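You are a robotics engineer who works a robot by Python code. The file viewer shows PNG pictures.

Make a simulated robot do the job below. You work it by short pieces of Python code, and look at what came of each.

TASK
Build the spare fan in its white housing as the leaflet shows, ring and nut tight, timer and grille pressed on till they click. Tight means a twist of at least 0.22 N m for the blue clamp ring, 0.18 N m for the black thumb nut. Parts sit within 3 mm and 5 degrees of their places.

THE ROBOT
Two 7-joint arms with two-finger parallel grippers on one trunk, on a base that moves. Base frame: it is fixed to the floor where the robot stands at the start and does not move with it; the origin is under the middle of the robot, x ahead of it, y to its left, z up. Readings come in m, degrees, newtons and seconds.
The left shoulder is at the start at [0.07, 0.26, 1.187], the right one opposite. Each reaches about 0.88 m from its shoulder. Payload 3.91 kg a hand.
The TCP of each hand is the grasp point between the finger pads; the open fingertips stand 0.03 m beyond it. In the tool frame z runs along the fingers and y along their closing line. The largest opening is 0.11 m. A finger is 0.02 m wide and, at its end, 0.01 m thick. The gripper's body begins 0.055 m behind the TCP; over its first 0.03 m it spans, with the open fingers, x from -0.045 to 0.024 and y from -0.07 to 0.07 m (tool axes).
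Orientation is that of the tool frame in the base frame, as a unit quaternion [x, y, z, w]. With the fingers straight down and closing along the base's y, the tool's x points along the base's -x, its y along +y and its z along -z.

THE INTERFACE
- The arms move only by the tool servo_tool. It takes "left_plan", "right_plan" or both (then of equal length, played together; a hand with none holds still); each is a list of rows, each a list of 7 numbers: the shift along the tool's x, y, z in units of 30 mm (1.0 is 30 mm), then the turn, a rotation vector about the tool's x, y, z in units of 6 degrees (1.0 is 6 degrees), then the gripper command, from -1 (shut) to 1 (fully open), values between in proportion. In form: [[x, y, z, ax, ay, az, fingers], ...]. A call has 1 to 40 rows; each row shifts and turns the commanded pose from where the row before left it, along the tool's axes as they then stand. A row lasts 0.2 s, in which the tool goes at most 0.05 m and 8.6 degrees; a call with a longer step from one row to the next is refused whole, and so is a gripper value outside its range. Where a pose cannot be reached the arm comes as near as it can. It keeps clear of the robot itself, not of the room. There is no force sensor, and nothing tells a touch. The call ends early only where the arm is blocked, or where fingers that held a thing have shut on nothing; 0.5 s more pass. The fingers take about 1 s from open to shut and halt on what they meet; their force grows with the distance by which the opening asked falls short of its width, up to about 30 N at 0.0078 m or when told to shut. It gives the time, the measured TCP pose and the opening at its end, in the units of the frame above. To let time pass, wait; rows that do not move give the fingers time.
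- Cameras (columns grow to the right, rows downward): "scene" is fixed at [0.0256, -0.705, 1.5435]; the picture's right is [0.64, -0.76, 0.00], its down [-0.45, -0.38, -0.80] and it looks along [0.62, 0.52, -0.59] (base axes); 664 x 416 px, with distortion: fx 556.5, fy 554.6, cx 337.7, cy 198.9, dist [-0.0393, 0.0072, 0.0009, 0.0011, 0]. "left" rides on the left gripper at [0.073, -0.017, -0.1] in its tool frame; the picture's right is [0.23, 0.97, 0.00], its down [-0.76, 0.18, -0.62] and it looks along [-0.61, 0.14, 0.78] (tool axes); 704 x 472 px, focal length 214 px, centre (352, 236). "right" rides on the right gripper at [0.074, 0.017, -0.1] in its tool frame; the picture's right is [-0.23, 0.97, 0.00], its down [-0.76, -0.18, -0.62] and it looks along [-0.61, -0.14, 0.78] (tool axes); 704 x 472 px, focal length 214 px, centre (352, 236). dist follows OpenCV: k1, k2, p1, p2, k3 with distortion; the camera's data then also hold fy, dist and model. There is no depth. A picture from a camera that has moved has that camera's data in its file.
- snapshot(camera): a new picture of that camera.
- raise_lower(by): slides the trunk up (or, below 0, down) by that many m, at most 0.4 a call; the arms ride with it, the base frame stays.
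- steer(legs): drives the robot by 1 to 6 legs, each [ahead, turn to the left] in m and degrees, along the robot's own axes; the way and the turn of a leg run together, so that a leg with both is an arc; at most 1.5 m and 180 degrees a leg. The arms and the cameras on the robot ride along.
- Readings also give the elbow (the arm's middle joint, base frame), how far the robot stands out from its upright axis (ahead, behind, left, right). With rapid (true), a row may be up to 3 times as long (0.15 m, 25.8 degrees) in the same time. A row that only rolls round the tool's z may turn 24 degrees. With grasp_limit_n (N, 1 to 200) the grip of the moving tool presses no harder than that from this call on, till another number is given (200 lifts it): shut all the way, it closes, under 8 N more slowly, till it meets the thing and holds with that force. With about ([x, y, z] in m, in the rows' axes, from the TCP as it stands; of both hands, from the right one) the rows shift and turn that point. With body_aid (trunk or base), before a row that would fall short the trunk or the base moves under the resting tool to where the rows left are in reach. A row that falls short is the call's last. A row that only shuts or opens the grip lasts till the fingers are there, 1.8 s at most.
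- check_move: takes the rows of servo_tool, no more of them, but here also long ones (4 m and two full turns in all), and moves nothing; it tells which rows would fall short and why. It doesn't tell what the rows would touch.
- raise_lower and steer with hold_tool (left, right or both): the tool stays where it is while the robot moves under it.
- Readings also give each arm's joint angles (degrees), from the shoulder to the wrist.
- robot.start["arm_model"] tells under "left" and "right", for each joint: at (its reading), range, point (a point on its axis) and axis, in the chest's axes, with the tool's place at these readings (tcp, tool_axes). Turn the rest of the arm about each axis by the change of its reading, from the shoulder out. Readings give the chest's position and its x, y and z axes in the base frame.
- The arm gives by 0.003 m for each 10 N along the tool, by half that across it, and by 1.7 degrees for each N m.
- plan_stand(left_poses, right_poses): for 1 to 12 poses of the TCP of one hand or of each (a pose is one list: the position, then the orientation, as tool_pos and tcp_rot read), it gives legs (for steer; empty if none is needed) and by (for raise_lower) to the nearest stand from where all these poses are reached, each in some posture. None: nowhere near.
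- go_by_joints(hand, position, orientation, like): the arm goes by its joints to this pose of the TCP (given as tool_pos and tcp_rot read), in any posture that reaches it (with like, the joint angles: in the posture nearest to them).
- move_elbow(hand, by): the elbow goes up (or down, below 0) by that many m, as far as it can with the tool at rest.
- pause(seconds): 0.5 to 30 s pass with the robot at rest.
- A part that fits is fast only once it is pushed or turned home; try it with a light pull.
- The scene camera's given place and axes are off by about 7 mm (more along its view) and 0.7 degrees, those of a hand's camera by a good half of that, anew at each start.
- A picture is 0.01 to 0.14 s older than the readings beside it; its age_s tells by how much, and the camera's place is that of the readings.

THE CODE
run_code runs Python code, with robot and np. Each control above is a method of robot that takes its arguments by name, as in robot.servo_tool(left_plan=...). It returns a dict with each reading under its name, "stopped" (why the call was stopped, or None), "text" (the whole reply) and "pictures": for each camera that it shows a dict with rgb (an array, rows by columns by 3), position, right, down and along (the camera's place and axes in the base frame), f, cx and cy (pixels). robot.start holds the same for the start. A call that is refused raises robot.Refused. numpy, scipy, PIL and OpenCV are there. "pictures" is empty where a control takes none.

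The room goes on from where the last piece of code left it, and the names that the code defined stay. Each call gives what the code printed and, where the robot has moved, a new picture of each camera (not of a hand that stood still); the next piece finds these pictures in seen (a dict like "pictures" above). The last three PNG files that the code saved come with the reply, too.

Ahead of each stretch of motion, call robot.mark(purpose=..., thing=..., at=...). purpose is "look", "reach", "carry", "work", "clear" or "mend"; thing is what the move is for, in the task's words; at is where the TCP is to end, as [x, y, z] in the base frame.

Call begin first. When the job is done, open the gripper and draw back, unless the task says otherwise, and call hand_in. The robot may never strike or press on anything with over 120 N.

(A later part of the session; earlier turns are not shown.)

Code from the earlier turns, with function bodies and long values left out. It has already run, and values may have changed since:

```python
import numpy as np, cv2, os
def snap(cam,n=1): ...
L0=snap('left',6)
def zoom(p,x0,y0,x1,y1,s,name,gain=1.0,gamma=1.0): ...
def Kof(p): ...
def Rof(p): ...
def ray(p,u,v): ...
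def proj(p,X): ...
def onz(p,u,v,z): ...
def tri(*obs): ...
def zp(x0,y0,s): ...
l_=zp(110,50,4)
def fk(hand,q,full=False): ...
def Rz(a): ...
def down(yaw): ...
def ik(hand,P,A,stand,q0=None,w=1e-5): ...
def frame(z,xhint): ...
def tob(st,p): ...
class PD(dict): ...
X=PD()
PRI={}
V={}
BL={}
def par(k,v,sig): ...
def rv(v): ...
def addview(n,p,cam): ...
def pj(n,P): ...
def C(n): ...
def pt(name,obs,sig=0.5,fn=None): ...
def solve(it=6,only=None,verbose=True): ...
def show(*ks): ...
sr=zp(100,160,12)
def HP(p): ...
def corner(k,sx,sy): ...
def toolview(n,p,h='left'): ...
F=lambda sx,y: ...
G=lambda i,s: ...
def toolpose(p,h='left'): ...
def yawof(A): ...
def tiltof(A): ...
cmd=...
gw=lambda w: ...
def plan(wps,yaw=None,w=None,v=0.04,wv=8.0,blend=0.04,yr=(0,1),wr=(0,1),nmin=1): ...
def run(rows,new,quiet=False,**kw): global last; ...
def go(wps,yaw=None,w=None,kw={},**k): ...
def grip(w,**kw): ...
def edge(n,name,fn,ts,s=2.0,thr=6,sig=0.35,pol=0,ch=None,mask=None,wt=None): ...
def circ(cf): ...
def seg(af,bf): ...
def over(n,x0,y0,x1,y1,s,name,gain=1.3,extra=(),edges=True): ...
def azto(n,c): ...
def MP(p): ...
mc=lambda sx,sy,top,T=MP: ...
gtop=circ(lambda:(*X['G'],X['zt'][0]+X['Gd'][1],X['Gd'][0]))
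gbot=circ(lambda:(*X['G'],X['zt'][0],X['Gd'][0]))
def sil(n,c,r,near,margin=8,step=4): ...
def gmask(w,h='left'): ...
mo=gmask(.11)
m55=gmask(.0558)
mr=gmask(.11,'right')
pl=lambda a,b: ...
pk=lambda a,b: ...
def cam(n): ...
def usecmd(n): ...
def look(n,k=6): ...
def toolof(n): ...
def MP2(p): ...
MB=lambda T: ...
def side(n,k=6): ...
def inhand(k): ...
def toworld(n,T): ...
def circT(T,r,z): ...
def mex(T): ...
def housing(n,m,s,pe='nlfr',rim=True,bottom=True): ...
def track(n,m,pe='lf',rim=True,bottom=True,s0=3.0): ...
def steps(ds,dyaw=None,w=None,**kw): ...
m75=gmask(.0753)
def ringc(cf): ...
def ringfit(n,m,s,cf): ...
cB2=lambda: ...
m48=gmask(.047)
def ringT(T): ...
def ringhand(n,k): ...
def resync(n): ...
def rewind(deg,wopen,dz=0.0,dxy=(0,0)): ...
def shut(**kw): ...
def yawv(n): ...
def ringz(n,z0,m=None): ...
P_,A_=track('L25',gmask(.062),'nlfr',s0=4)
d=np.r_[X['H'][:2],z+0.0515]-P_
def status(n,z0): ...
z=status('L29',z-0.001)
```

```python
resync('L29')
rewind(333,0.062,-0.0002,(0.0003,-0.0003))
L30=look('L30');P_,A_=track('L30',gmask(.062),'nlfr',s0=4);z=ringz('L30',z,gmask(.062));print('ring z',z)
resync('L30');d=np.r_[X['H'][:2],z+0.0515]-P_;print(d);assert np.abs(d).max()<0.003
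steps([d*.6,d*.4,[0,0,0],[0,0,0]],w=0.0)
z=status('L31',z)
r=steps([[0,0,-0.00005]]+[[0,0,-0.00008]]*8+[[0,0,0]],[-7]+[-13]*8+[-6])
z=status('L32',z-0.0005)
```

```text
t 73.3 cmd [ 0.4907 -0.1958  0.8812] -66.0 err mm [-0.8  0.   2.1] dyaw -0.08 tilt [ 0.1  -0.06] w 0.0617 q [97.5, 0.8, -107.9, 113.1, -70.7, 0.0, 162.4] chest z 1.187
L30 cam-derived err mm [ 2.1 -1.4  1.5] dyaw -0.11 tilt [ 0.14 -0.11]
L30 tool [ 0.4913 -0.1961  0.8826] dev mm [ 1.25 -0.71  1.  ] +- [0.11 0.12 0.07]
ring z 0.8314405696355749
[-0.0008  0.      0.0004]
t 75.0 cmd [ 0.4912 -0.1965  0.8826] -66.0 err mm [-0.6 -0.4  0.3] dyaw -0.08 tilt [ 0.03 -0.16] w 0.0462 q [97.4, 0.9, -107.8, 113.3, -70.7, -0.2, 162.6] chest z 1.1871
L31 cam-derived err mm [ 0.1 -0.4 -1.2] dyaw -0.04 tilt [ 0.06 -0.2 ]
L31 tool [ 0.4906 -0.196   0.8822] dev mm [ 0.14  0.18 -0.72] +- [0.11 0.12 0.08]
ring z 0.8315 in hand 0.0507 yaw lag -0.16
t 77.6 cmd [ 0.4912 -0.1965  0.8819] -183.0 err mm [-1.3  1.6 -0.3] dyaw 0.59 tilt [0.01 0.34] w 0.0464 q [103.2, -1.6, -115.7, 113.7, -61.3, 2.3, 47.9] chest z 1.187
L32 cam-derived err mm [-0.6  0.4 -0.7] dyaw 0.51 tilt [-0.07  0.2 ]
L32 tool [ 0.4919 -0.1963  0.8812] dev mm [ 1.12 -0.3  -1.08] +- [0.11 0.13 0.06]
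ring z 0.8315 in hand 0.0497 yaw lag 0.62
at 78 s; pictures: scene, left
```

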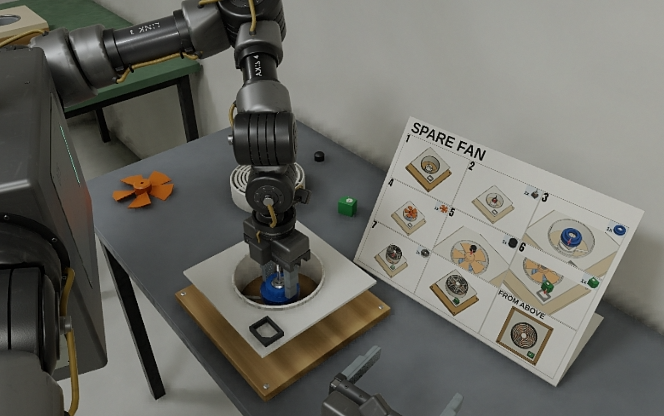

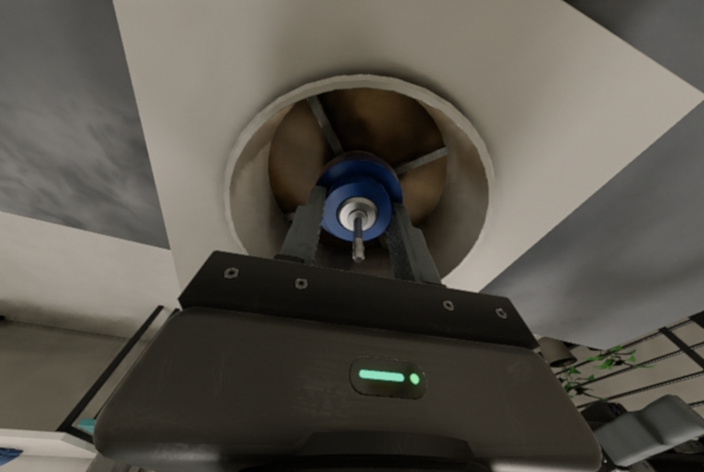

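```python
side('32')
zoom(V['S32'],100,160,190,220,12,'a.png',1.3);zoom(L0,305,60,395,160,10,'b.png',1.3)
zoom(np.vstack([V['L23']['rgb'][290:350,60:170],V['L19']['rgb'][240:310,0:110]]),0,0,110,130,8,'c.png',1.4)
show('rothole')
for n,uv in [('a',(928,61)),('b',(822,155)),('c',(806,231)),('d',(850,363)),('e',(904,397)),('f',(1013,406)),('g',(1067,364)),('h',(1117,245)),('i',(1103,162)),('j',(1003,63))]:
    for z_ in(0.80,0.82):
        p=onz(C('L0'),*l_(*uv),z_)[:2]-X['rothole'][:2];print(n,z_,round(np.hypot(*p),4),round(np.degrees(np.arctan2(p[1],p[0]))),end=' | ')
    print()
```

```text
rothole [0.5414 0.2986 0.8236] +- [0.0007 0.0009 0.0015]
a 0.8 0.0691 -156 | a 0.82 0.0689 -157 | 
b 0.8 0.0695 -108 | b 0.82 0.0678 -111 | 
c 0.8 0.0699 -84 | c 0.82 0.0669 -86 | 
d 0.8 0.0723 -36 | d 0.82 0.0669 -37 | 
e 0.8 0.0698 -11 | e 0.82 0.0638 -12 | 
f 0.8 0.0727 34 | f 0.82 0.0667 35 | 
g 0.8 0.0704 60 | g 0.82 0.0654 62 | 
h 0.8 0.0706 106 | h 0.82 0.0679 108 | 
i 0.8 0.07 132 | i 0.82 0.0686 134 | 
j 0.8 0.0695 179 | j 0.82 0.0693 179 |
at 78 s; pictures: a.png, b.png, c.png
```

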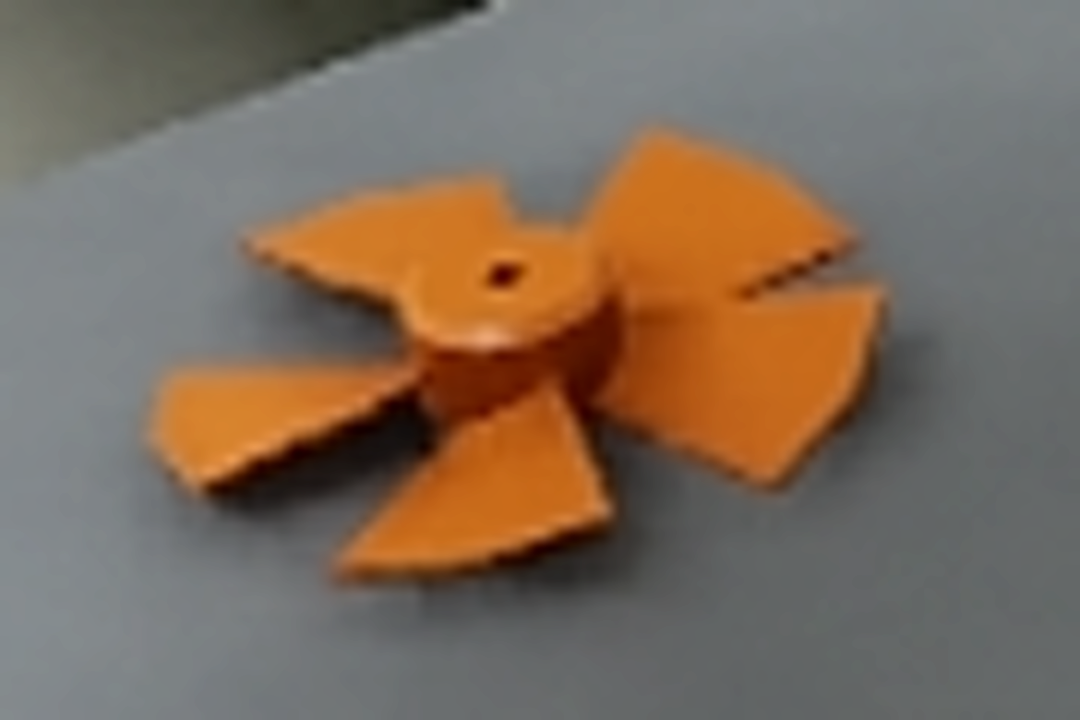

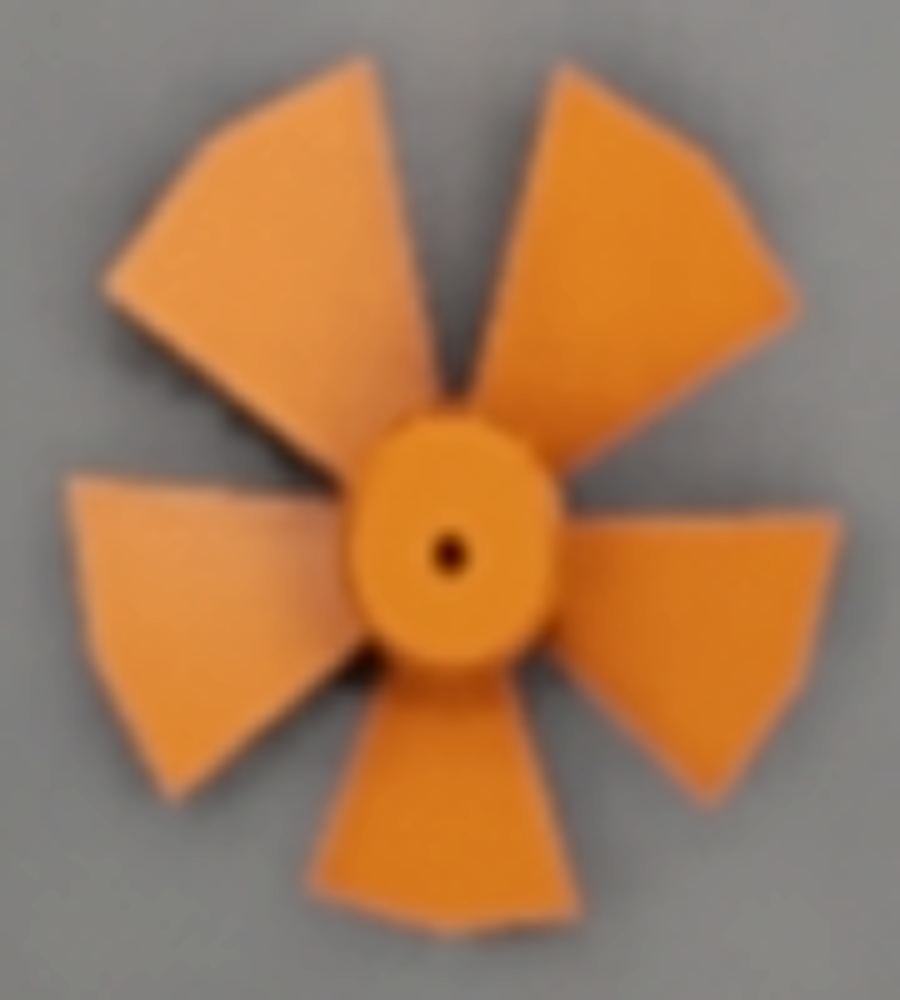

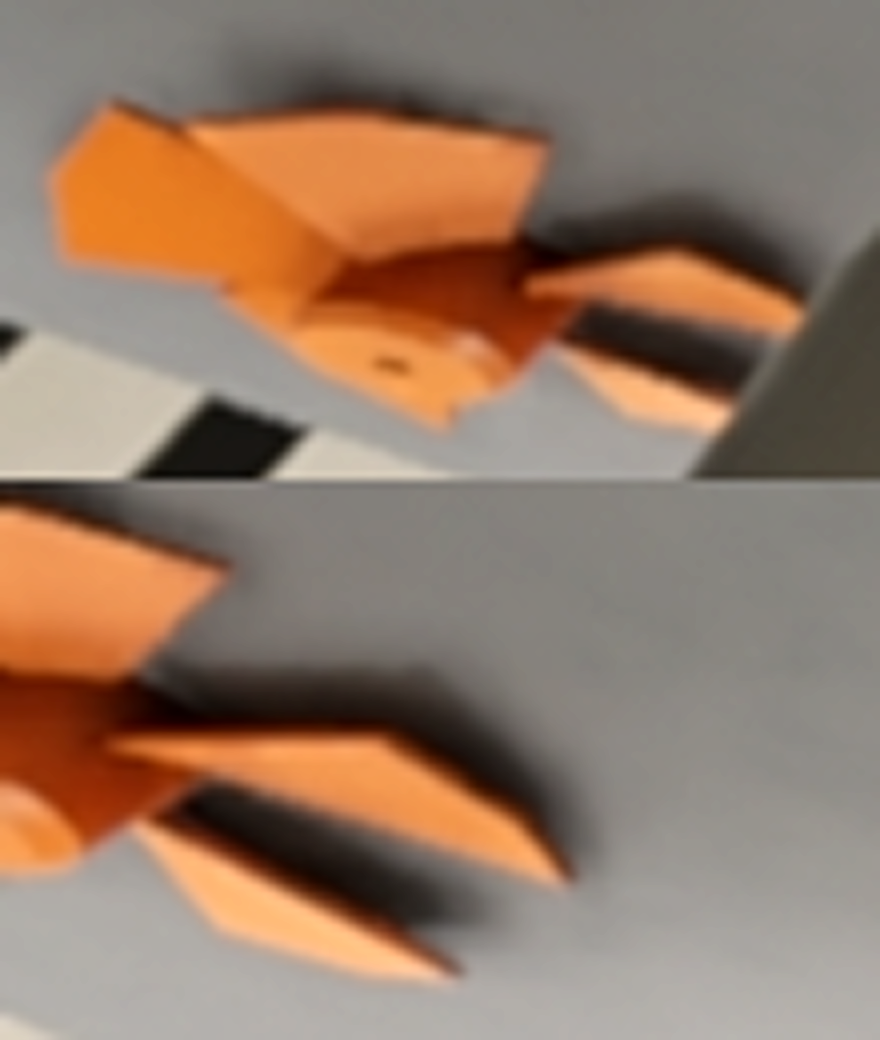

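```python
lr=zp(305,60,10)
for a,b in[((98,287),(615,515)),((172,812),(890,288)),((585,918),(652,122)),((846,513),(500,172)),((558,55),(165,370)),((372,52),(328,575)),((62,472),(775,490))]:
    print(tri((C('L0'),*lr(*a)),(C('S'),*sr(*b))))
robot.mark(purpose='clear',thing='blue clamp ring',at=[*cmd['P'][:2],0.96])
grip(0.064)
L33=look('L33');track('L33',gmask(.064),'nlfr',s0=4);print('ring z',ringz('L33',.8315,gmask(.064)),'yaw lag',yawv('L33'));resync('L33')
Fc=X['rothole'][:2]-X['off'][:2]
robot.mark(purpose='reach',thing='orange fan rotor',at=[*Fc,0.847])
rows,new=plan([[*cmd['P'][:2],0.975],[Fc[0]+0.02,0.1,0.96],[*Fc,0.93],[*Fc,0.875]],-120,0.062,blend=0.04,yr=(0.15,0.9),wr=(0.3,0.6))
ck=robot.check_move(left_plan=rows)['text'];print(len(rows),ck);assert 'every row' in ck
run(rows,new)
L34=look('L34');side('34')
zoom(L34,250,70,470,280,5,'a.png',1.4);zoom(L34,335,165,380,210,20,'b.png',1.4);zoom(V['S34'],240,235,325,320,10,'c.png',1.3)
```

```text
(array([0.5182, 0.2327, 0.8093]), array([0.0005, 0.0005]))
(array([0.5981, 0.2567, 0.8072]), array([0.0008, 0.0008]))
(array([0.5998, 0.3385, 0.8094]), array([0.0006, 0.0006]))
(array([0.5444, 0.3533, 0.8125]), array([0.026, 0.026]))
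(array([0.472 , 0.2991, 0.8368]), array([0.0002, 0.0002]))
(array([0.4783, 0.2705, 0.7996]), array([0.0003, 0.0003]))
(array([0.5483, 0.2284, 0.7997]), array([0.0002, 0.0002]))
t 78.4 cmd [ 0.4912 -0.1965  0.8819] -183.0 err mm [-1.3  1.3 -0.3] dyaw 0.02 tilt [-0.11  0.23] w 0.0646 q [103.2, -1.7, -115.7, 113.7, -61.3, 2.3, 47.4] chest z 1.187
L33 cam-derived err mm [-2.3 -0.2 -1.5] dyaw 0.16 tilt [0.11 0.23]
L33 tool [ 0.4919 -0.1967  0.881 ] dev mm [ 1.38 -0.81 -1.36] +- [0.11 0.13 0.06]
ring z 0.831358539933621 yaw lag 0.09212864077221639
19 left hand would fall short: row 9, 10, 11, 12, 13, 14, 15, 16 (row 9: joint 3, 4 at its end (1 is at the shoulder); short by 0.009 m and 2.0 degrees; another posture of the arm reaches the last pose; with body_aid the robot looks for a place from which the rows are in reach)
Traceback (most recent call last):
  File "code45", line 11, in <module>
    ck=robot.check_move(left_plan=rows)['text'];print(len(rows),ck);assert 'every row' in ck
                                                                           ^^^^^^^^^^^^^^^^^
AssertionError
at 78 s; pictures: scene, left
```

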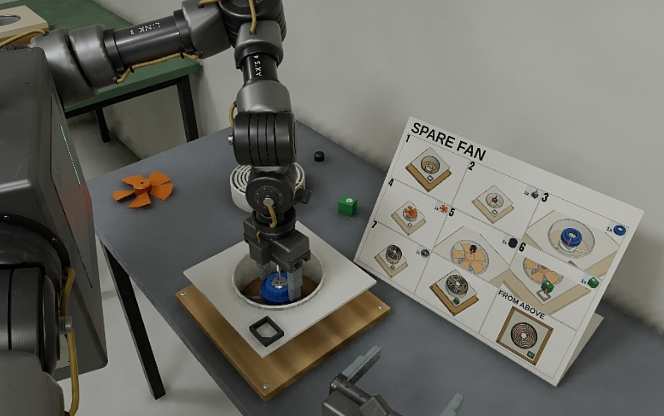

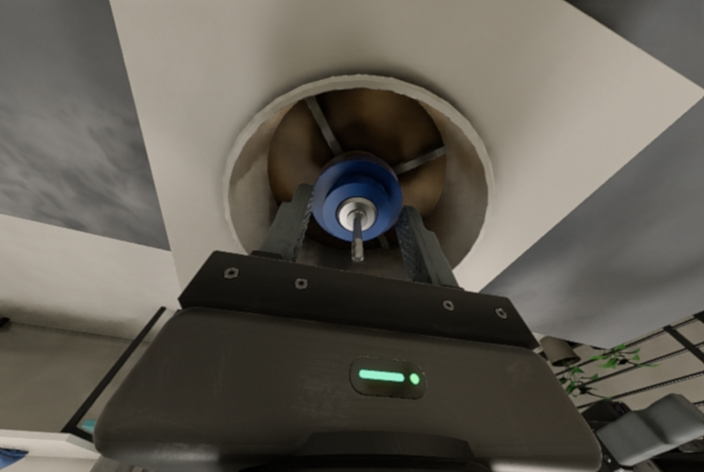

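```python
rows,new=plan([[*cmd['P'][:2],0.975],[0.62,0.03,0.955],[0.60,0.24,0.905],[*Fc,0.872]],-120,0.062,blend=0.045,yr=(0.15,0.9),wr=(0.3,0.6))
ck=robot.check_move(left_plan=rows)['text'];print(len(rows),ck);assert 'every row' in ck
run(rows,new)
L34=look('L34');side('34')
zoom(L34,250,70,470,280,5,'a.png',1.4);zoom(L34,335,165,380,210,20,'b.png',1.4);zoom(V['S34'],240,235,325,320,10,'c.png',1.3)
```

```text
19 left hand would fall short: row 17, 18, 19 (row 17: joint 3, 4, 5 at its end (1 is at the shoulder); short by 0.024 m and 0.0 degrees; another posture of the arm reaches the last pose; with body_aid the robot looks for a place from which the rows are in reach)
Traceback (most recent call last):
  File "code46", line 3, in <module>
    ck=robot.check_move(left_plan=rows)['text'];print(len(rows),ck);assert 'every row' in ck
                                                                           ^^^^^^^^^^^^^^^^^
AssertionError
at 78 s; pictures: scene
```

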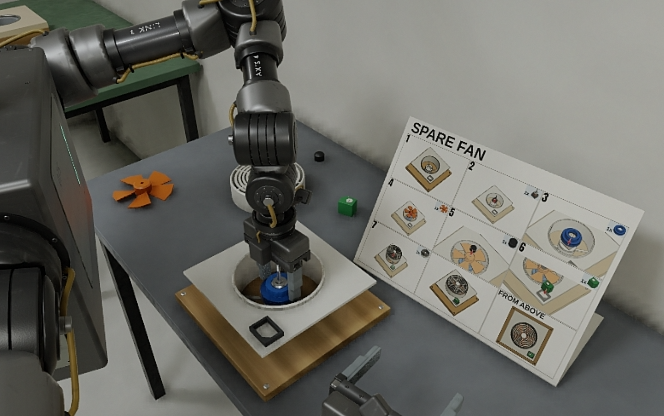

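```python
for dz in(0,0.05,0.08,0.1):
    st=(0.129,-0.032,-27.45,1.187+dz);print(dz)
    for n,P_,yw in[('rotor',[*Fc,0.847],-120),('rotor hi',[*Fc,0.885],-120),('nut',[0.907,0.08,0.834],-68),('timer',[0.783,-0.11,0.85],-99),('tsock',[0.39,-0.27,0.94],-99),('hous',[0.49,-0.196,0.93],-68)]:
        q,e=ik('left',P_,down(yw),st,[100,50,-120,110,-60,0,60]);print('  ',n,q.round(0),round(e,4))
for z_ in(0.80,0.82,0.847):
    rows,new=plan([[*cmd['P'][:2],0.90],[0.62,0.03,0.88],[0.60,0.24,z_+0.02],[*Fc,z_]],-120,0.062,blend=0.045,yr=(0.15,0.9),wr=(0.3,0.6))
    print(z_,robot.check_move(left_plan=rows)['text'])
```

```text
0
   rotor [  96.   97. -117.  141.  -77.  -17.   39.] 0.0
   rotor hi [ 26. 102. -50. 144. -67. -12.  42.] 0.0002
   nut [  92.   31. -129.   47.  -62.   26.   72.] 0.0
   timer [  95.   20. -119.   71.  -66.   13.   72.] 0.0
   tsock [104. -16. -99. 106. -74.   9. 141.] 0.0
   hous [ 103.    2. -104.  116.  -72.    6.  163.] 0.0
0.05
   rotor [  91.   93. -127.  134.  -62.  -24.   32.] 0.0
   rotor hi [  95.   97. -120.  139.  -74.  -19.   37.] 0.0
   nut [  86.   28. -132.   41.  -55.   29.   73.] 0.0
   timer [  89.   18. -120.   67.  -62.   11.   70.] 0.0
   tsock [  97.  -17. -103.  104.  -74.    3.  139.] 0.0
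   hous [  96.    1. -107.  113.  -72.   -1.  160.] 0.0
0.08
   rotor [  88.   90. -132.  130.  -53.  -27.   28.] 0.0
   rotor hi [  92.   94. -126.  135.  -65.  -23.   33.] 0.0
   nut [  83.   26. -136.   37.  -50.   32.   76.] 0.0
   timer [  86.   17. -121.   63.  -59.   10.   69.] 0.0
   tsock [  92.  -17. -105.  101.  -74.   -1.  137.] 0.0
   hous [  92.    1. -108.  111.  -72.   -4.  158.] 0.0
0.1
   rotor [  85.   87. -135.  127.  -46.  -28.   26.] 0.0
   rotor hi [  90.   92. -129.  132.  -59.  -25.   30.] 0.0
   nut [  80.   24. -140.   34.  -45.   35.   79.] 0.0
   timer [  84.   16. -122.   60.  -58.   10.   68.] 0.0
   tsock [  89.  -17. -107.  100.  -74.   -3.  135.] 0.0
   hous [  89.    1. -109.  109.  -72.   -7.  157.] 0.0
0.8 every row is in reach
0.82 every row is in reach
0.847 every row is in reach
at 78 s; pictures: scene
```

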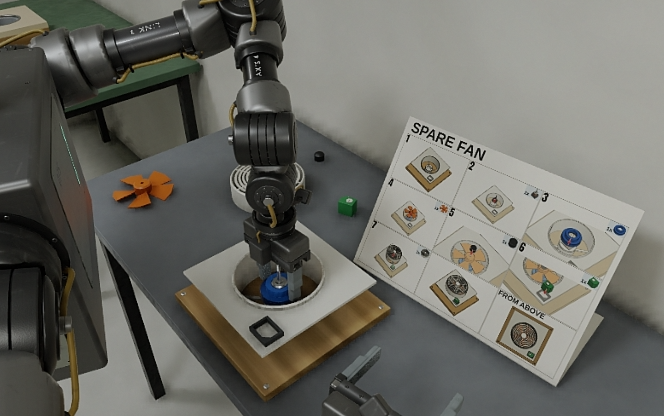

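```python
robot.mark(purpose='clear',thing='blue clamp ring',at=(cmd['P']+[0,0,0.07]).tolist())
r=robot.raise_lower(by=0.07);last=r;cmd['P']=cmd['P']+[0,0,0.07];print(r['stopped'],np.array(r['left_tool_pos'])-cmd['P'],r['chest position'])
robot.mark(purpose='reach',thing='orange fan rotor',at=[*Fc,0.845])
rows,new=plan([[0.50,-0.17,0.962],[0.60,0.03,0.955],[*Fc,0.905],[*Fc,0.872]],-120,0.062,blend=0.06,yr=(0.05,0.9),wr=(0.3,0.6))
ck=robot.check_move(left_plan=rows)['text'];print(len(rows),ck);assert 'every row' in ck
run(rows,new)
L34=look('L34');side('34')
zoom(L34,250,70,470,280,5,'a.png',1.4);zoom(L34,335,165,380,210,20,'b.png',1.4);zoom(V['S34'],240,235,325,320,10,'c.png',1.3)
```

```text
None [-0.0025  0.0004  0.0009] [0.1276, -0.0316, 1.2568]
17 every row is in reach
t 83.7 cmd [0.5419 0.2981 0.872 ] -120 err mm [-0.9  3.7  3.1] dyaw -0.16 tilt [ 0.16 -0.04] w 0.0614 q [88.9, 94.6, -122.8, 135.1, -64.4, -23.3, 32.3] chest z 1.2556
L34 cam-derived err mm [0.3 1.9 0.6] dyaw -0.11 tilt [ 0.13 -0.15]
at 84 s; pictures: scene, right, left, a.png, b.png, c.png
```

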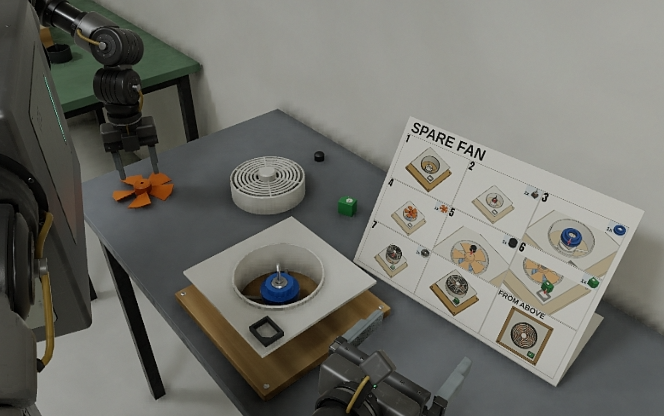

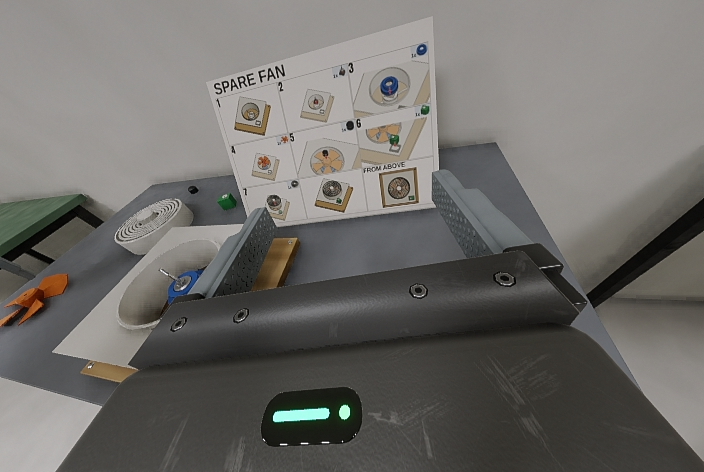

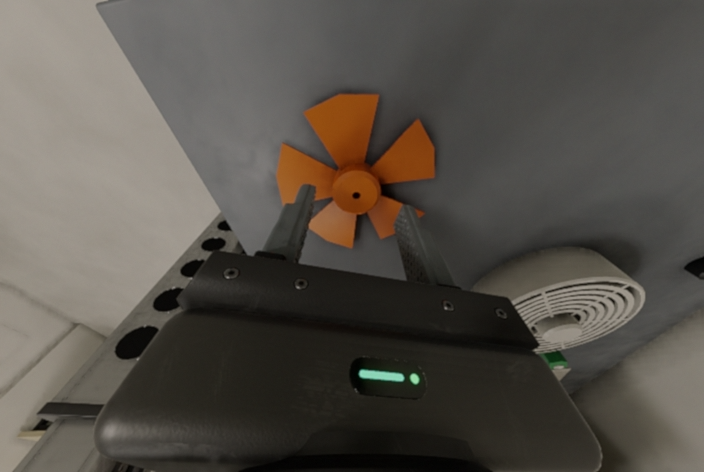

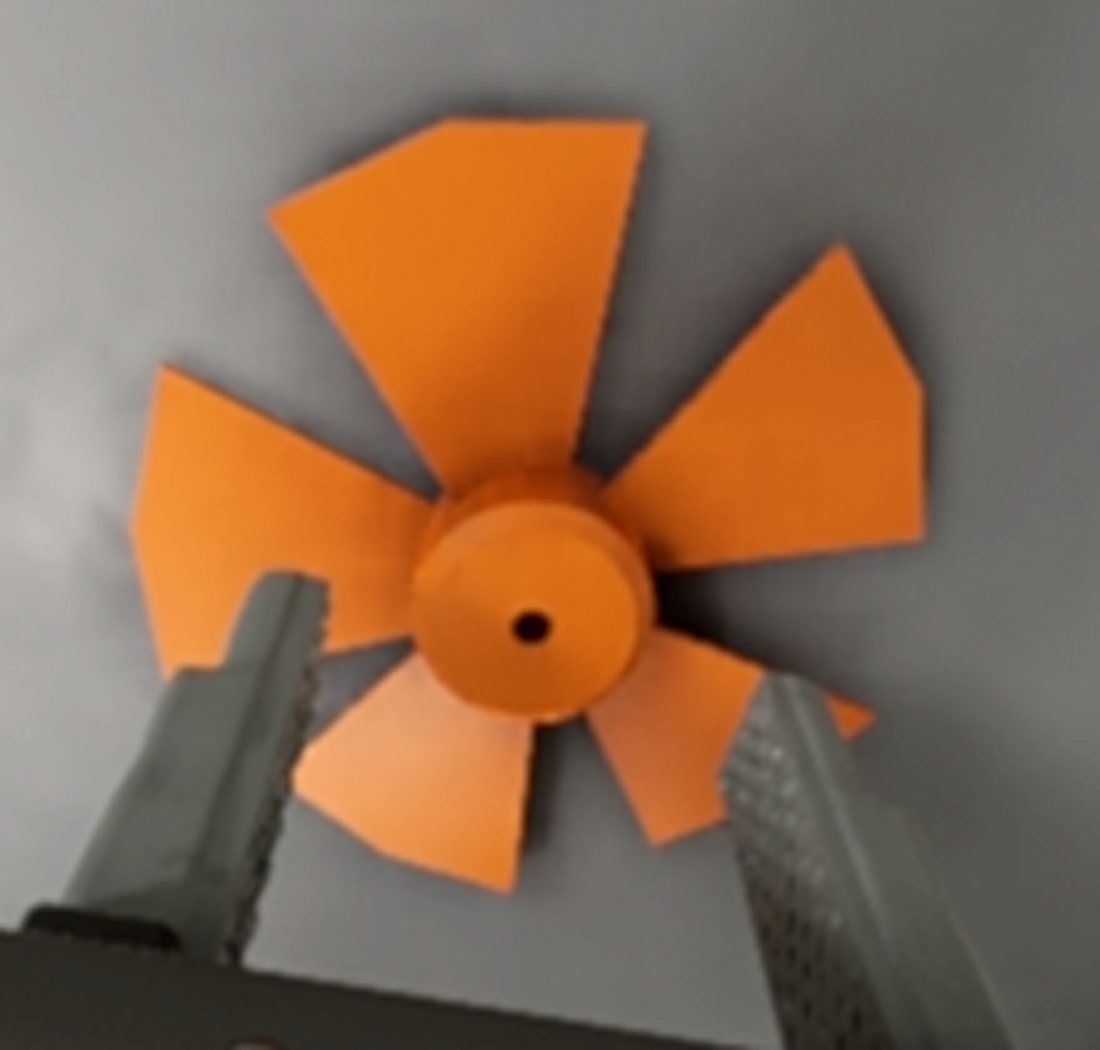

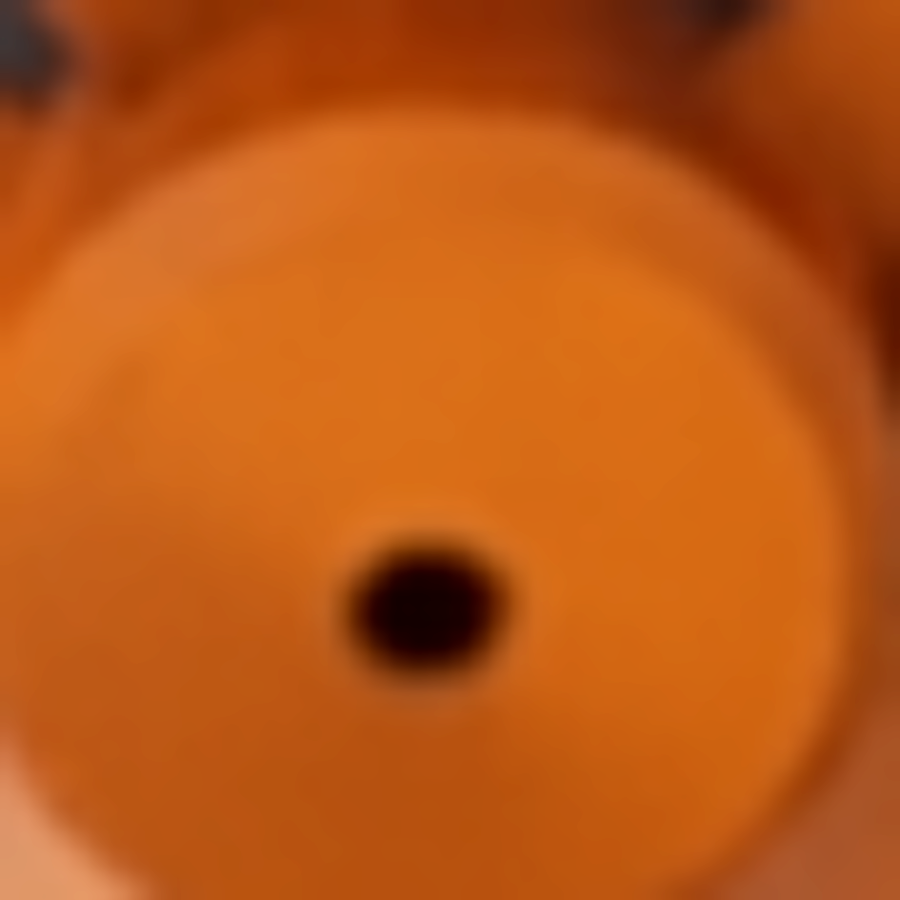

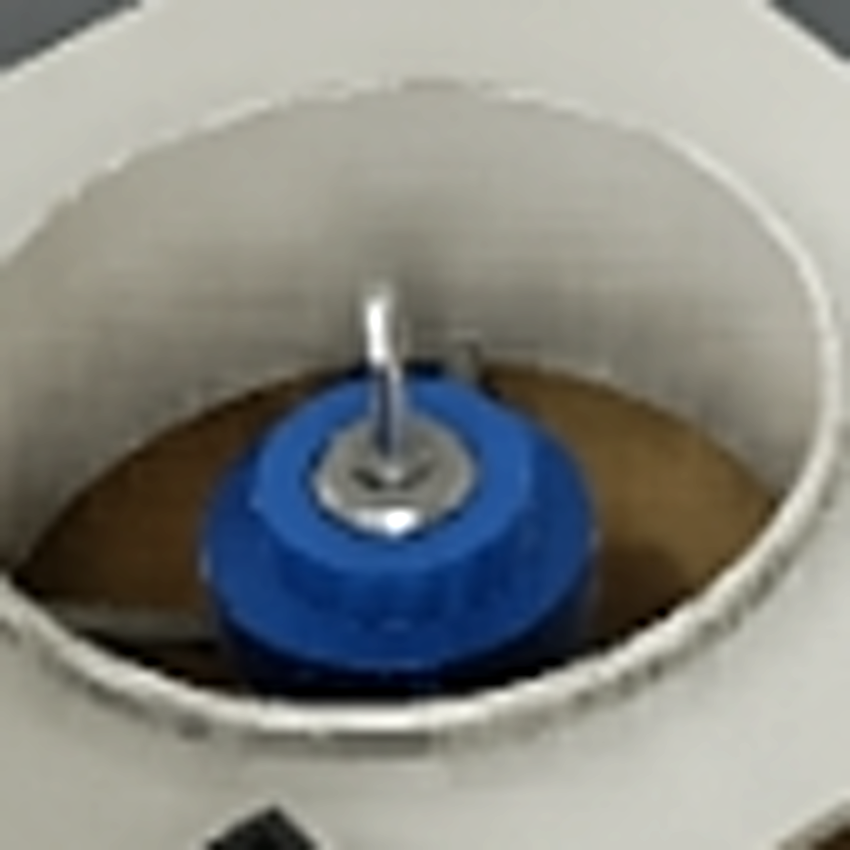

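```python
PRI['v_L34'][1][:3]=0.002;X['v_L34'][:3]=[0,0.002,0.001]
par('F',[0.5414,0.2986,11.5],[1,1,100]);par('Fd',[0.0695,23.5,0.002,0.012,0.026,0.0031,0.0195,0.0235],[.01,10,.01,.01,.01,.002,.01,.01])
def FP(p): m=X['F'];return np.array(p,float)@Rz(m[2]).T+[m[0],m[1],X['zt'][0]]
def fc(k,j,T=FP):
    def f():
        d=X['Fd'];a=np.radians(72*k+j*d[1]);return T([d[0]*np.cos(a),d[0]*np.sin(a),(d[2]+d[3])/2+j*(d[3]-d[2])/2])
    return f
q4=zp(250,70,5)
for (k,j),o in {(1,1):{'L34':q4(264,212),'L0':lr(846,513)},(1,-1):{'L34':q4(649,120),'L0':lr(715,815),'S':sr(500,172)},(0,1):{'L34':q4(843,237),'L0':lr(585,918),'S':sr(652,122)},(0,-1):{'L34':q4(926,541),'L0':lr(302,892),'S':sr(862,240)},(4,1):{'L34':q4(881,716),'L0':lr(172,812),'S':sr(890,288)},(4,-1):{'L34':q4(655,849),'L0':lr(62,472),'S':sr(775,490)},(3,1):{'L34':q4(515,894),'L0':lr(98,287),'S':sr(615,515)},(3,-1):{'L0':lr(372,52),'S':sr(328,575)},(2,1):{'L0':lr(558,55)},(2,-1):{'L34':q4(161,360),'L0':lr(805,308)}}.items():
    pt('fc%d%d'%(k,j),o,0.8,fc(k,j))
for b in[b for b in BL if b[0]=='rothole']: del BL[b]
pt('fhole',{'L34':zp(335,165,20)(428,609),'L0':lr(450,554),'S':sr(505,274)},0.25,lambda:FP([0,0,X['Fd'][4]]))
ORA=[1,0,-1]
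def rotedges(n,T,m,s,hole=True):
    for k in range(5):
        for j in(-1,1): edge(n,'fe%d%d'%(k,j),seg(fc(k,0,T),fc(k,j,T)),np.linspace(.15,.85,6),s,ch=ORA,mask=m,thr=8)
    if hole: edge(n,'fh',circT(T,lambda:X['Fd'][5],lambda:X['Fd'][4]),np.arange(0,360,30),1.5,sig=.25)
par('tab',[0.4272,0.4534,1.0378,0.356,0.2305,-0.735],0.1)
tc=lambda i:(lambda:np.r_[X['tab'][2*i:2*i+2],X['zt']])
m62=gmask(.0614)
solve(4,only=['F','Fd','v_L34'])
for it,s in enumerate((3,2,1.2)):
    rotedges('L34',FP,m62,s);rotedges('L0',FP,mo,min(s,2),False);rotedges('S',FP,None,1.2,False);rotedges('R0',FP,mr,1.2,False)
    n='L34';edge(n,'gbot',gbot,sil(n,X['G'],.084,True),s,mask=m62);edge(n,'gtop',gtop,sil(n,X['G'],.084,False),s,mask=m62)
    for n,m in(('L34',m62),('L0',mo),('L2',mo),('L3',m55),('L4',m55),('L12',m75),('R0',mr)): edge(n,'tl',seg(tc(0),tc(1)),np.linspace(.01,.99,60),s+1,mask=m,sig=.6)
    solve(3,verbose=it==2)
show('F','Fd','zt','v_L34','off','m_left','H','rim','plate','duct','pock')
P_,A_=toolof('L34');print(FP([0,0,0])-P_)
over('L34',250,70,470,280,5,'a.png',1.4)
```

```text
bad []
bad [(('p_fl', 'L2'), 2.5), (('p_fl', 'L0'), 2.5), (('f2', 'TL'), 1.7), (('m3', 'S3'), 1.7), (('mtip', 'T7'), 2.3), (('hub1', 'L7'), 1.8), (('per', 'L21'), 1.8), (('per', 'L22'), 2.1), (('pef', 'L23'), 2.6), (('per', 'L23'), 1.8), (('bbot', 'TL23'), 2.5), (('per', 'L30'), 2.2), (('per', 'L31'), 1.9), (('tl', 'L12'), 2.9)]
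F [ 0.5411  0.2985 11.2603] +- [0.0003 0.0003 0.1538]
Fd [ 0.0694 23.3634  0.0022  0.0119  0.0238  0.0029  0.0195  0.0235] +- [0.0001 0.1628 0.0003 0.0003 0.0003 0.0001 0.01   0.01  ]
zt [0.7977] +- [0.0005]
v_L34 [ 0.0008  0.0019  0.0015  0.0009 -0.0001  0.0002] +- [0.0004 0.0004 0.0003 0.0008 0.0008 0.0008]
off [-0.0007  0.0005  0.0006] +- [0.0002 0.0002 0.0002]
m_left [-0.0033 -0.0008 -0.0084  0.0012 -0.004  -0.004 ] +- [0.0001 0.0003 0.0004 0.0004 0.0005 0.0006]
H [ 0.4902 -0.1955 -8.9362] +- [0.0002 0.0002 0.0409]
rim [0.0748 0.0805 0.8834] +- [0.0001 0.02   0.0004]
plate [0.1179 0.118  0.8754] +- [0.0001 0.0001 0.0004]
duct [0.8157] +- [0.0004]
pock [0.0161 0.02   0.8434] +- [0.0001 0.0001 0.0005]
[-0.0009 -0.002  -0.0763]
at 84 s; pictures: a.png
```

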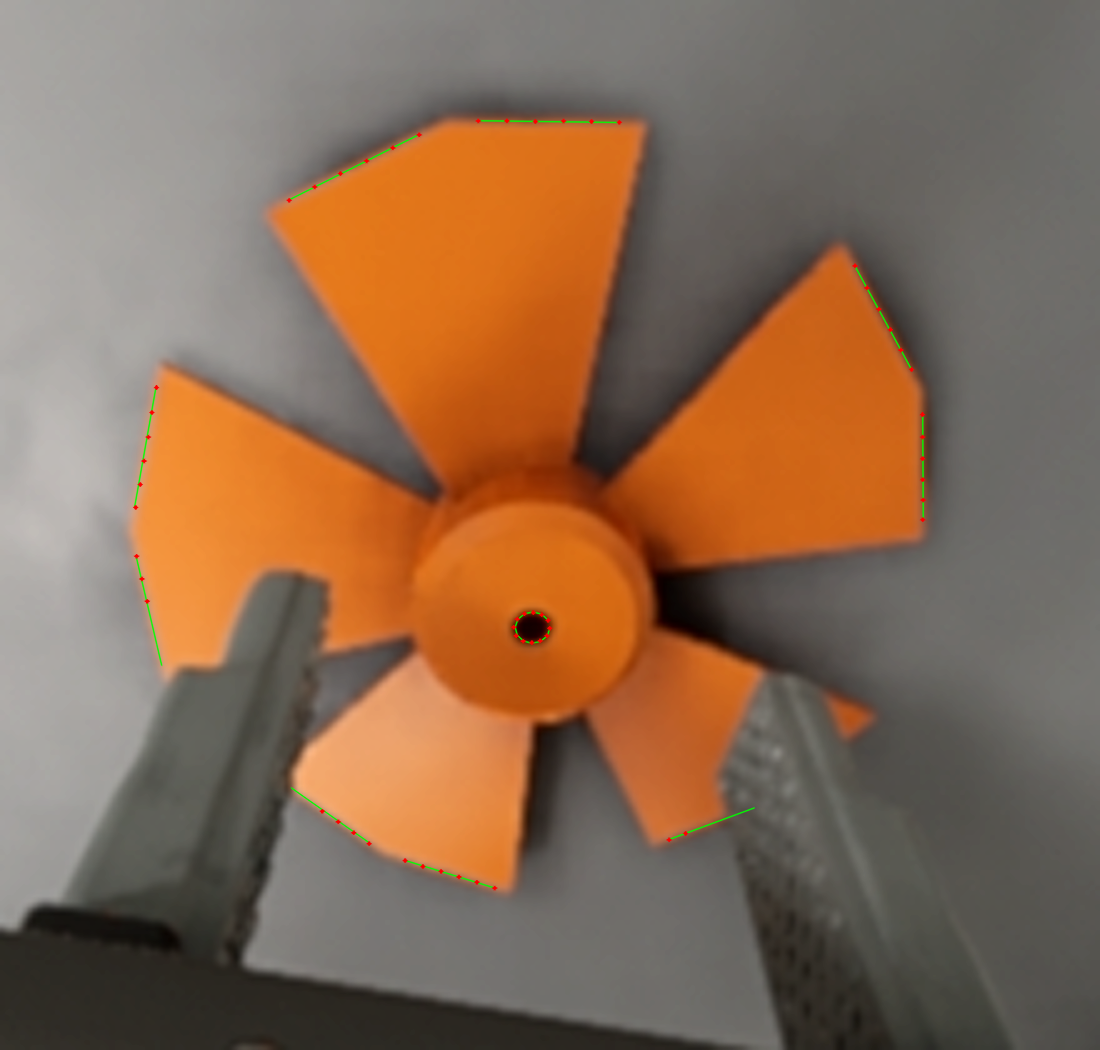

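```python
resync('L34');d=FP([0,0,0.0458])-P_
go([cmd['P']+d],w=0.052,v=0.015)
L35=look('L35');PRI['v_L35'][1][:3]=0.002;m52=gmask(.052)
def holec(n,uv,r=7):
    x0,y0=int(round(uv[0]))-r,int(round(uv[1]))-r;c=V[n]['rgb'][y0:y0+2*r+1,x0:x0+2*r+1,0].astype(np.float32);c=cv2.resize(c,None,fx=8,fy=8,interpolation=cv2.INTER_CUBIC)
    m=c<(c.min()+np.median(c))/2;yy,xx=np.nonzero(m);return zp(x0,y0,8)(xx.mean(),yy.mean())
pt('fhole',{'L35':holec('L35',pj('L35',FP([0,0,X['Fd'][4]]))[0])},0.25,lambda:FP([0,0,X['Fd'][4]]))
for s in(3,1.5): rotedges('L35',FP,m52,s);solve(3,only=['v_L35'])
P_,A_=toolof('L35');e=A_.T@(FP([0,0,0])-P_);print('rotor bottom in tool',e)
assert np.abs(e[:2]).max()<0.0015 and e[2]>0.0448
shut(grasp_limit_n=30)
L36=look('L36');over('L36',240,70,480,280,5,'a.png',1.4)
```

```text
t 84.9 cmd [0.5418 0.298  0.843 ] -120 err mm [-3.3 -1.5 -0.8] dyaw -0.16 tilt [0. 0.] w 0.0536 q [84.1, 90.6, -127.4, 131.3, -54.6, -26.8, 29.2] chest z 1.2556
L35 cam-derived err mm [-1.4 -1.2 -2.1] dyaw -0.12 tilt [-0.03 -0.1 ]
bad []
bad []
rotor bottom in tool [ 0.0014 -0.0004  0.0442]
Traceback (most recent call last):
  File "code50", line 11, in <module>
    assert np.abs(e[:2]).max()<0.0015 and e[2]>0.0448
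           ^^^^^^^^^^^^^^^^^^^^^^^^^^^^^^^^^^^^^^^^^^
AssertionError
at 85 s; pictures: scene, left
```

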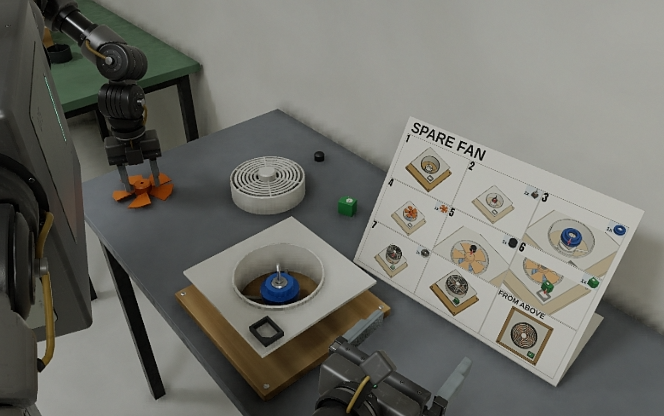

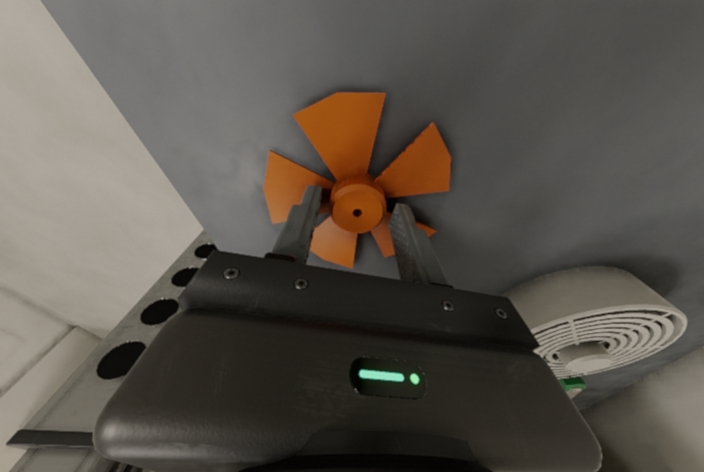

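```python
resync('L35');d=(FP([0,0,0.0456])-P_)*0.85
steps([d*.7,d*.3],w=0.046,grasp_limit_n=200)
shut()
L36=look('L36');toolview('T36',L36);m39=gmask(last['left_gripper_width'])
par('Fh',[0,0,0.0455,0,0,0],np.r_[[0.003]*3,0.02,0.02,0.1]);FY=X['F'][2]-cmd['yaw']
def rotT(k): T=inhand(k);return lambda p:T(np.array(p,float)@Rz(FY).T)
def rothand(n,k):
    T=rotT(k)
    pt('fhole',{n:holec(n,holec(n,pj(n,T([0,0,X['Fd'][4]]))[0]))},0.15,lambda:T([0,0,X['Fd'][4]]))
    for s in(3,2,1.2): rotedges(n,T,m39,s);solve(3,only=[k],verbose=s==1.2)
    show(k);return T
TF=rothand('T36','Fh');over('T36',240,70,480,280,5,'a.png',1.4)
```

```text
t 85.8 cmd [0.5418 0.2978 0.8425] -120 err mm [-1.7  0.4  2.1] dyaw -0.16 tilt [0. 0.] w 0.0463 q [84.3, 90.9, -127.1, 131.5, -55.1, -26.7, 29.4] chest z 1.2556
t 86.8 cmd [0.5418 0.2978 0.8425] -120 err mm [-1.6  0.4  2.1] dyaw -0.16 tilt [0. 0.] w 0.0388 q [84.3, 90.8, -127.1, 131.5, -55.1, -26.7, 29.4] chest z 1.2556
L36 cam-derived err mm [-1.2 -0.5  0.6] dyaw -0.14 tilt [-0.03 -0.12]
bad []
Fh [ 0.0009  0.0004  0.0465 -0.0053  0.0008 -0.0023] +- [0.0001 0.     0.0001 0.0025 0.0031 0.005 ]
at 87 s; pictures: scene, left, a.png
```

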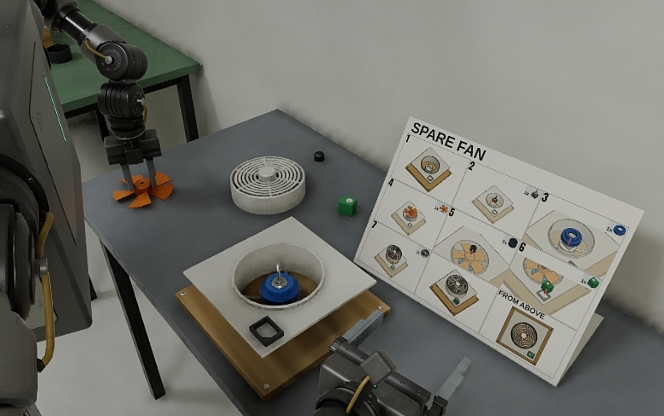

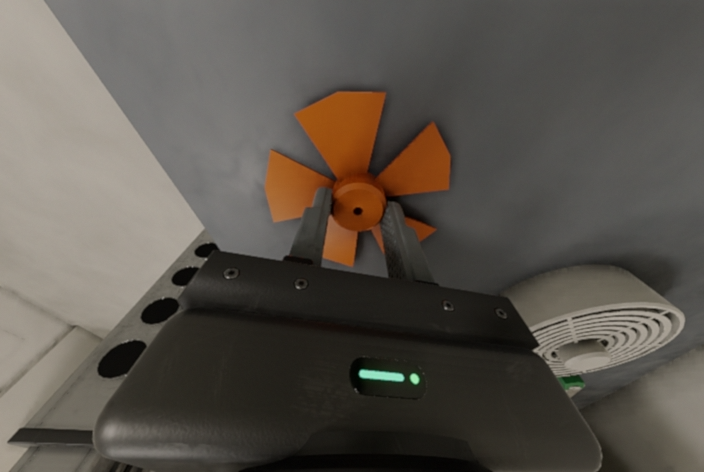

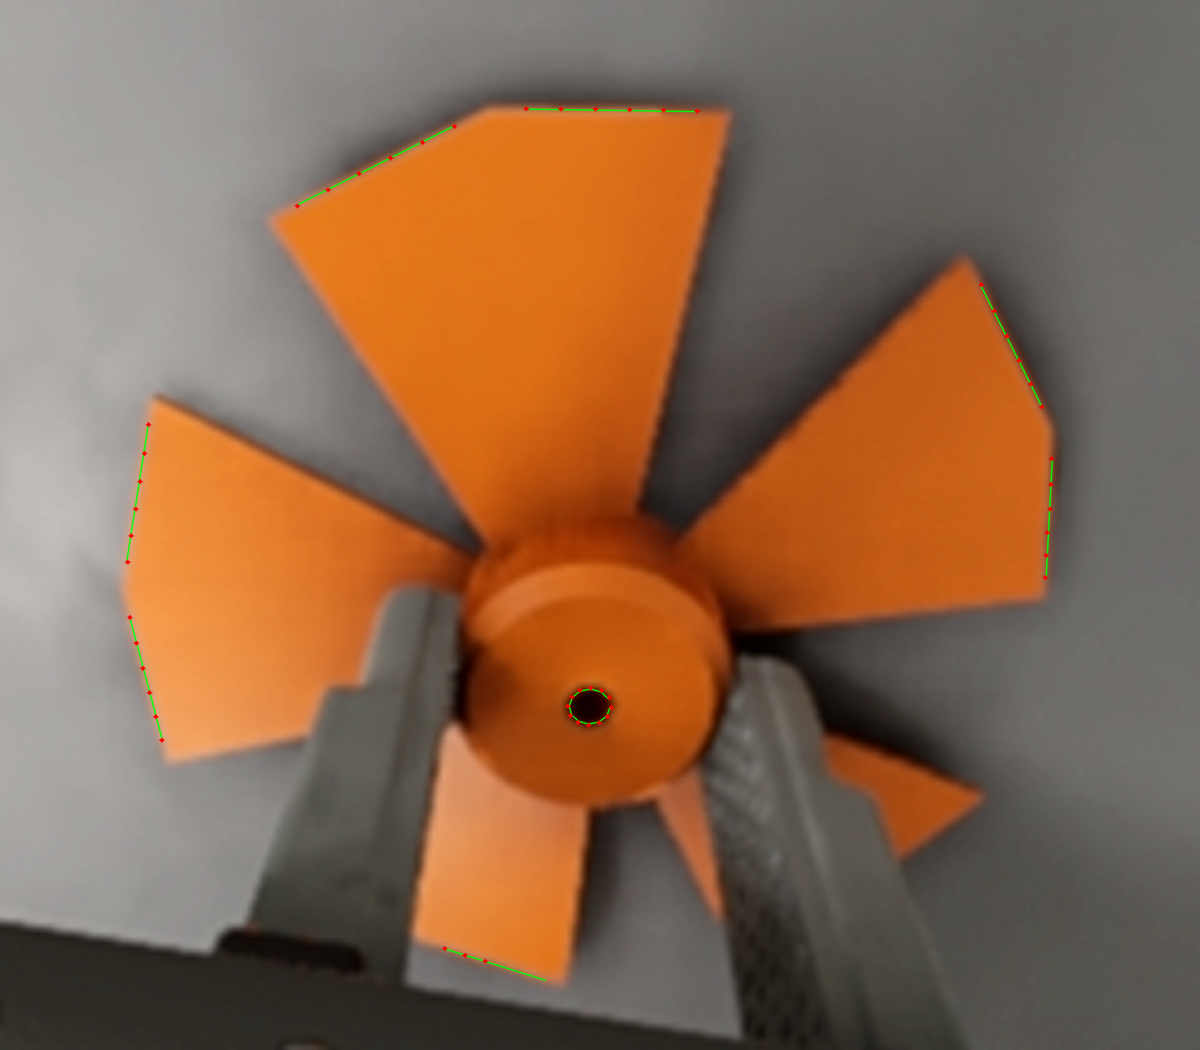

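```python
cmd['P']=cmd['P']+[0,0,0.001]
Hc=X['H'][:2]-X['off'][:2]-(down(-120)@X['Fh'][:3])[:2]
robot.mark(purpose='carry',thing='orange fan rotor',at=[*Hc,0.911])
p0=cmd['P'].copy()
rows,new=plan([[p0[0]+0.005,p0[1],0.895],[0.61,0.08,0.97],[*Hc,0.985],[*Hc,0.958]],-120,blend=0.05)
ck=robot.check_move(left_plan=rows)['text'];print(len(rows),ck);assert 'every row' in ck
run(rows,new)
L37=look('L37');toolview('T37',L37);side('37')
def notorange(n,m):
    im=V[n]['rgb'].astype(float);o=((im[...,0]-im[...,2]>45)&(im[...,0]>1.6*im[...,1])).astype(np.uint8);o=cv2.dilate(o,np.ones((9,9),np.uint8))
    return lambda u,v:(m is None or m(u,v)) and not o[int(v),int(u)]
track('L37',notorange('L37',m39),'nlfr',s0=5)
par('Fh2',X['Fh'],PRI['Fh'][1]);TF=rothand('T37','Fh2');WF=toworld('L37',TF);print(WF([0,0,0]),X['H'])
over('L37',140,0,660,290,3,'a.png',1.3);zoom(V['R37'],90,200,230,330,8,'b.png',1.5)
zoom(np.hstack([V[n]['rgb'][205:270,340:378] for n in('L28','L29','L31','L33')]),0,0,152,65,10,'c.png',1.8)
```

```text
18 every row is in reach
t 90.8 cmd [ 0.4901 -0.1966  0.958 ] -120 err mm [-1.9  1.   1.9] dyaw -0.16 tilt [0. 0.] w 0.0388 q [99.6, 0.3, -108.8, 114.1, -69.0, 1.2, 109.8] chest z 1.2568
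L37 cam-derived err mm [-2.5  0.9 -0.8] dyaw -0.07 tilt [-0.07 -0.12]
L37 tool [ 0.4885 -0.1961  0.9591] dev mm [-0.86 -0.02  0.56] +- [0.25 0.19 0.13]
bad [(('fe11', 'T37'), 1.8), (('fh', 'T37'), 2.1)]
Fh2 [ 0.0006  0.0004  0.0472 -0.0007 -0.0002 -0.004 ] +- [0.0001 0.     0.0001 0.0025 0.0027 0.0054]
[ 0.4891 -0.1959  0.9119] [ 0.4902 -0.1955 -8.9362]
at 91 s; pictures: scene, left, a.png, b.png, c.png
```

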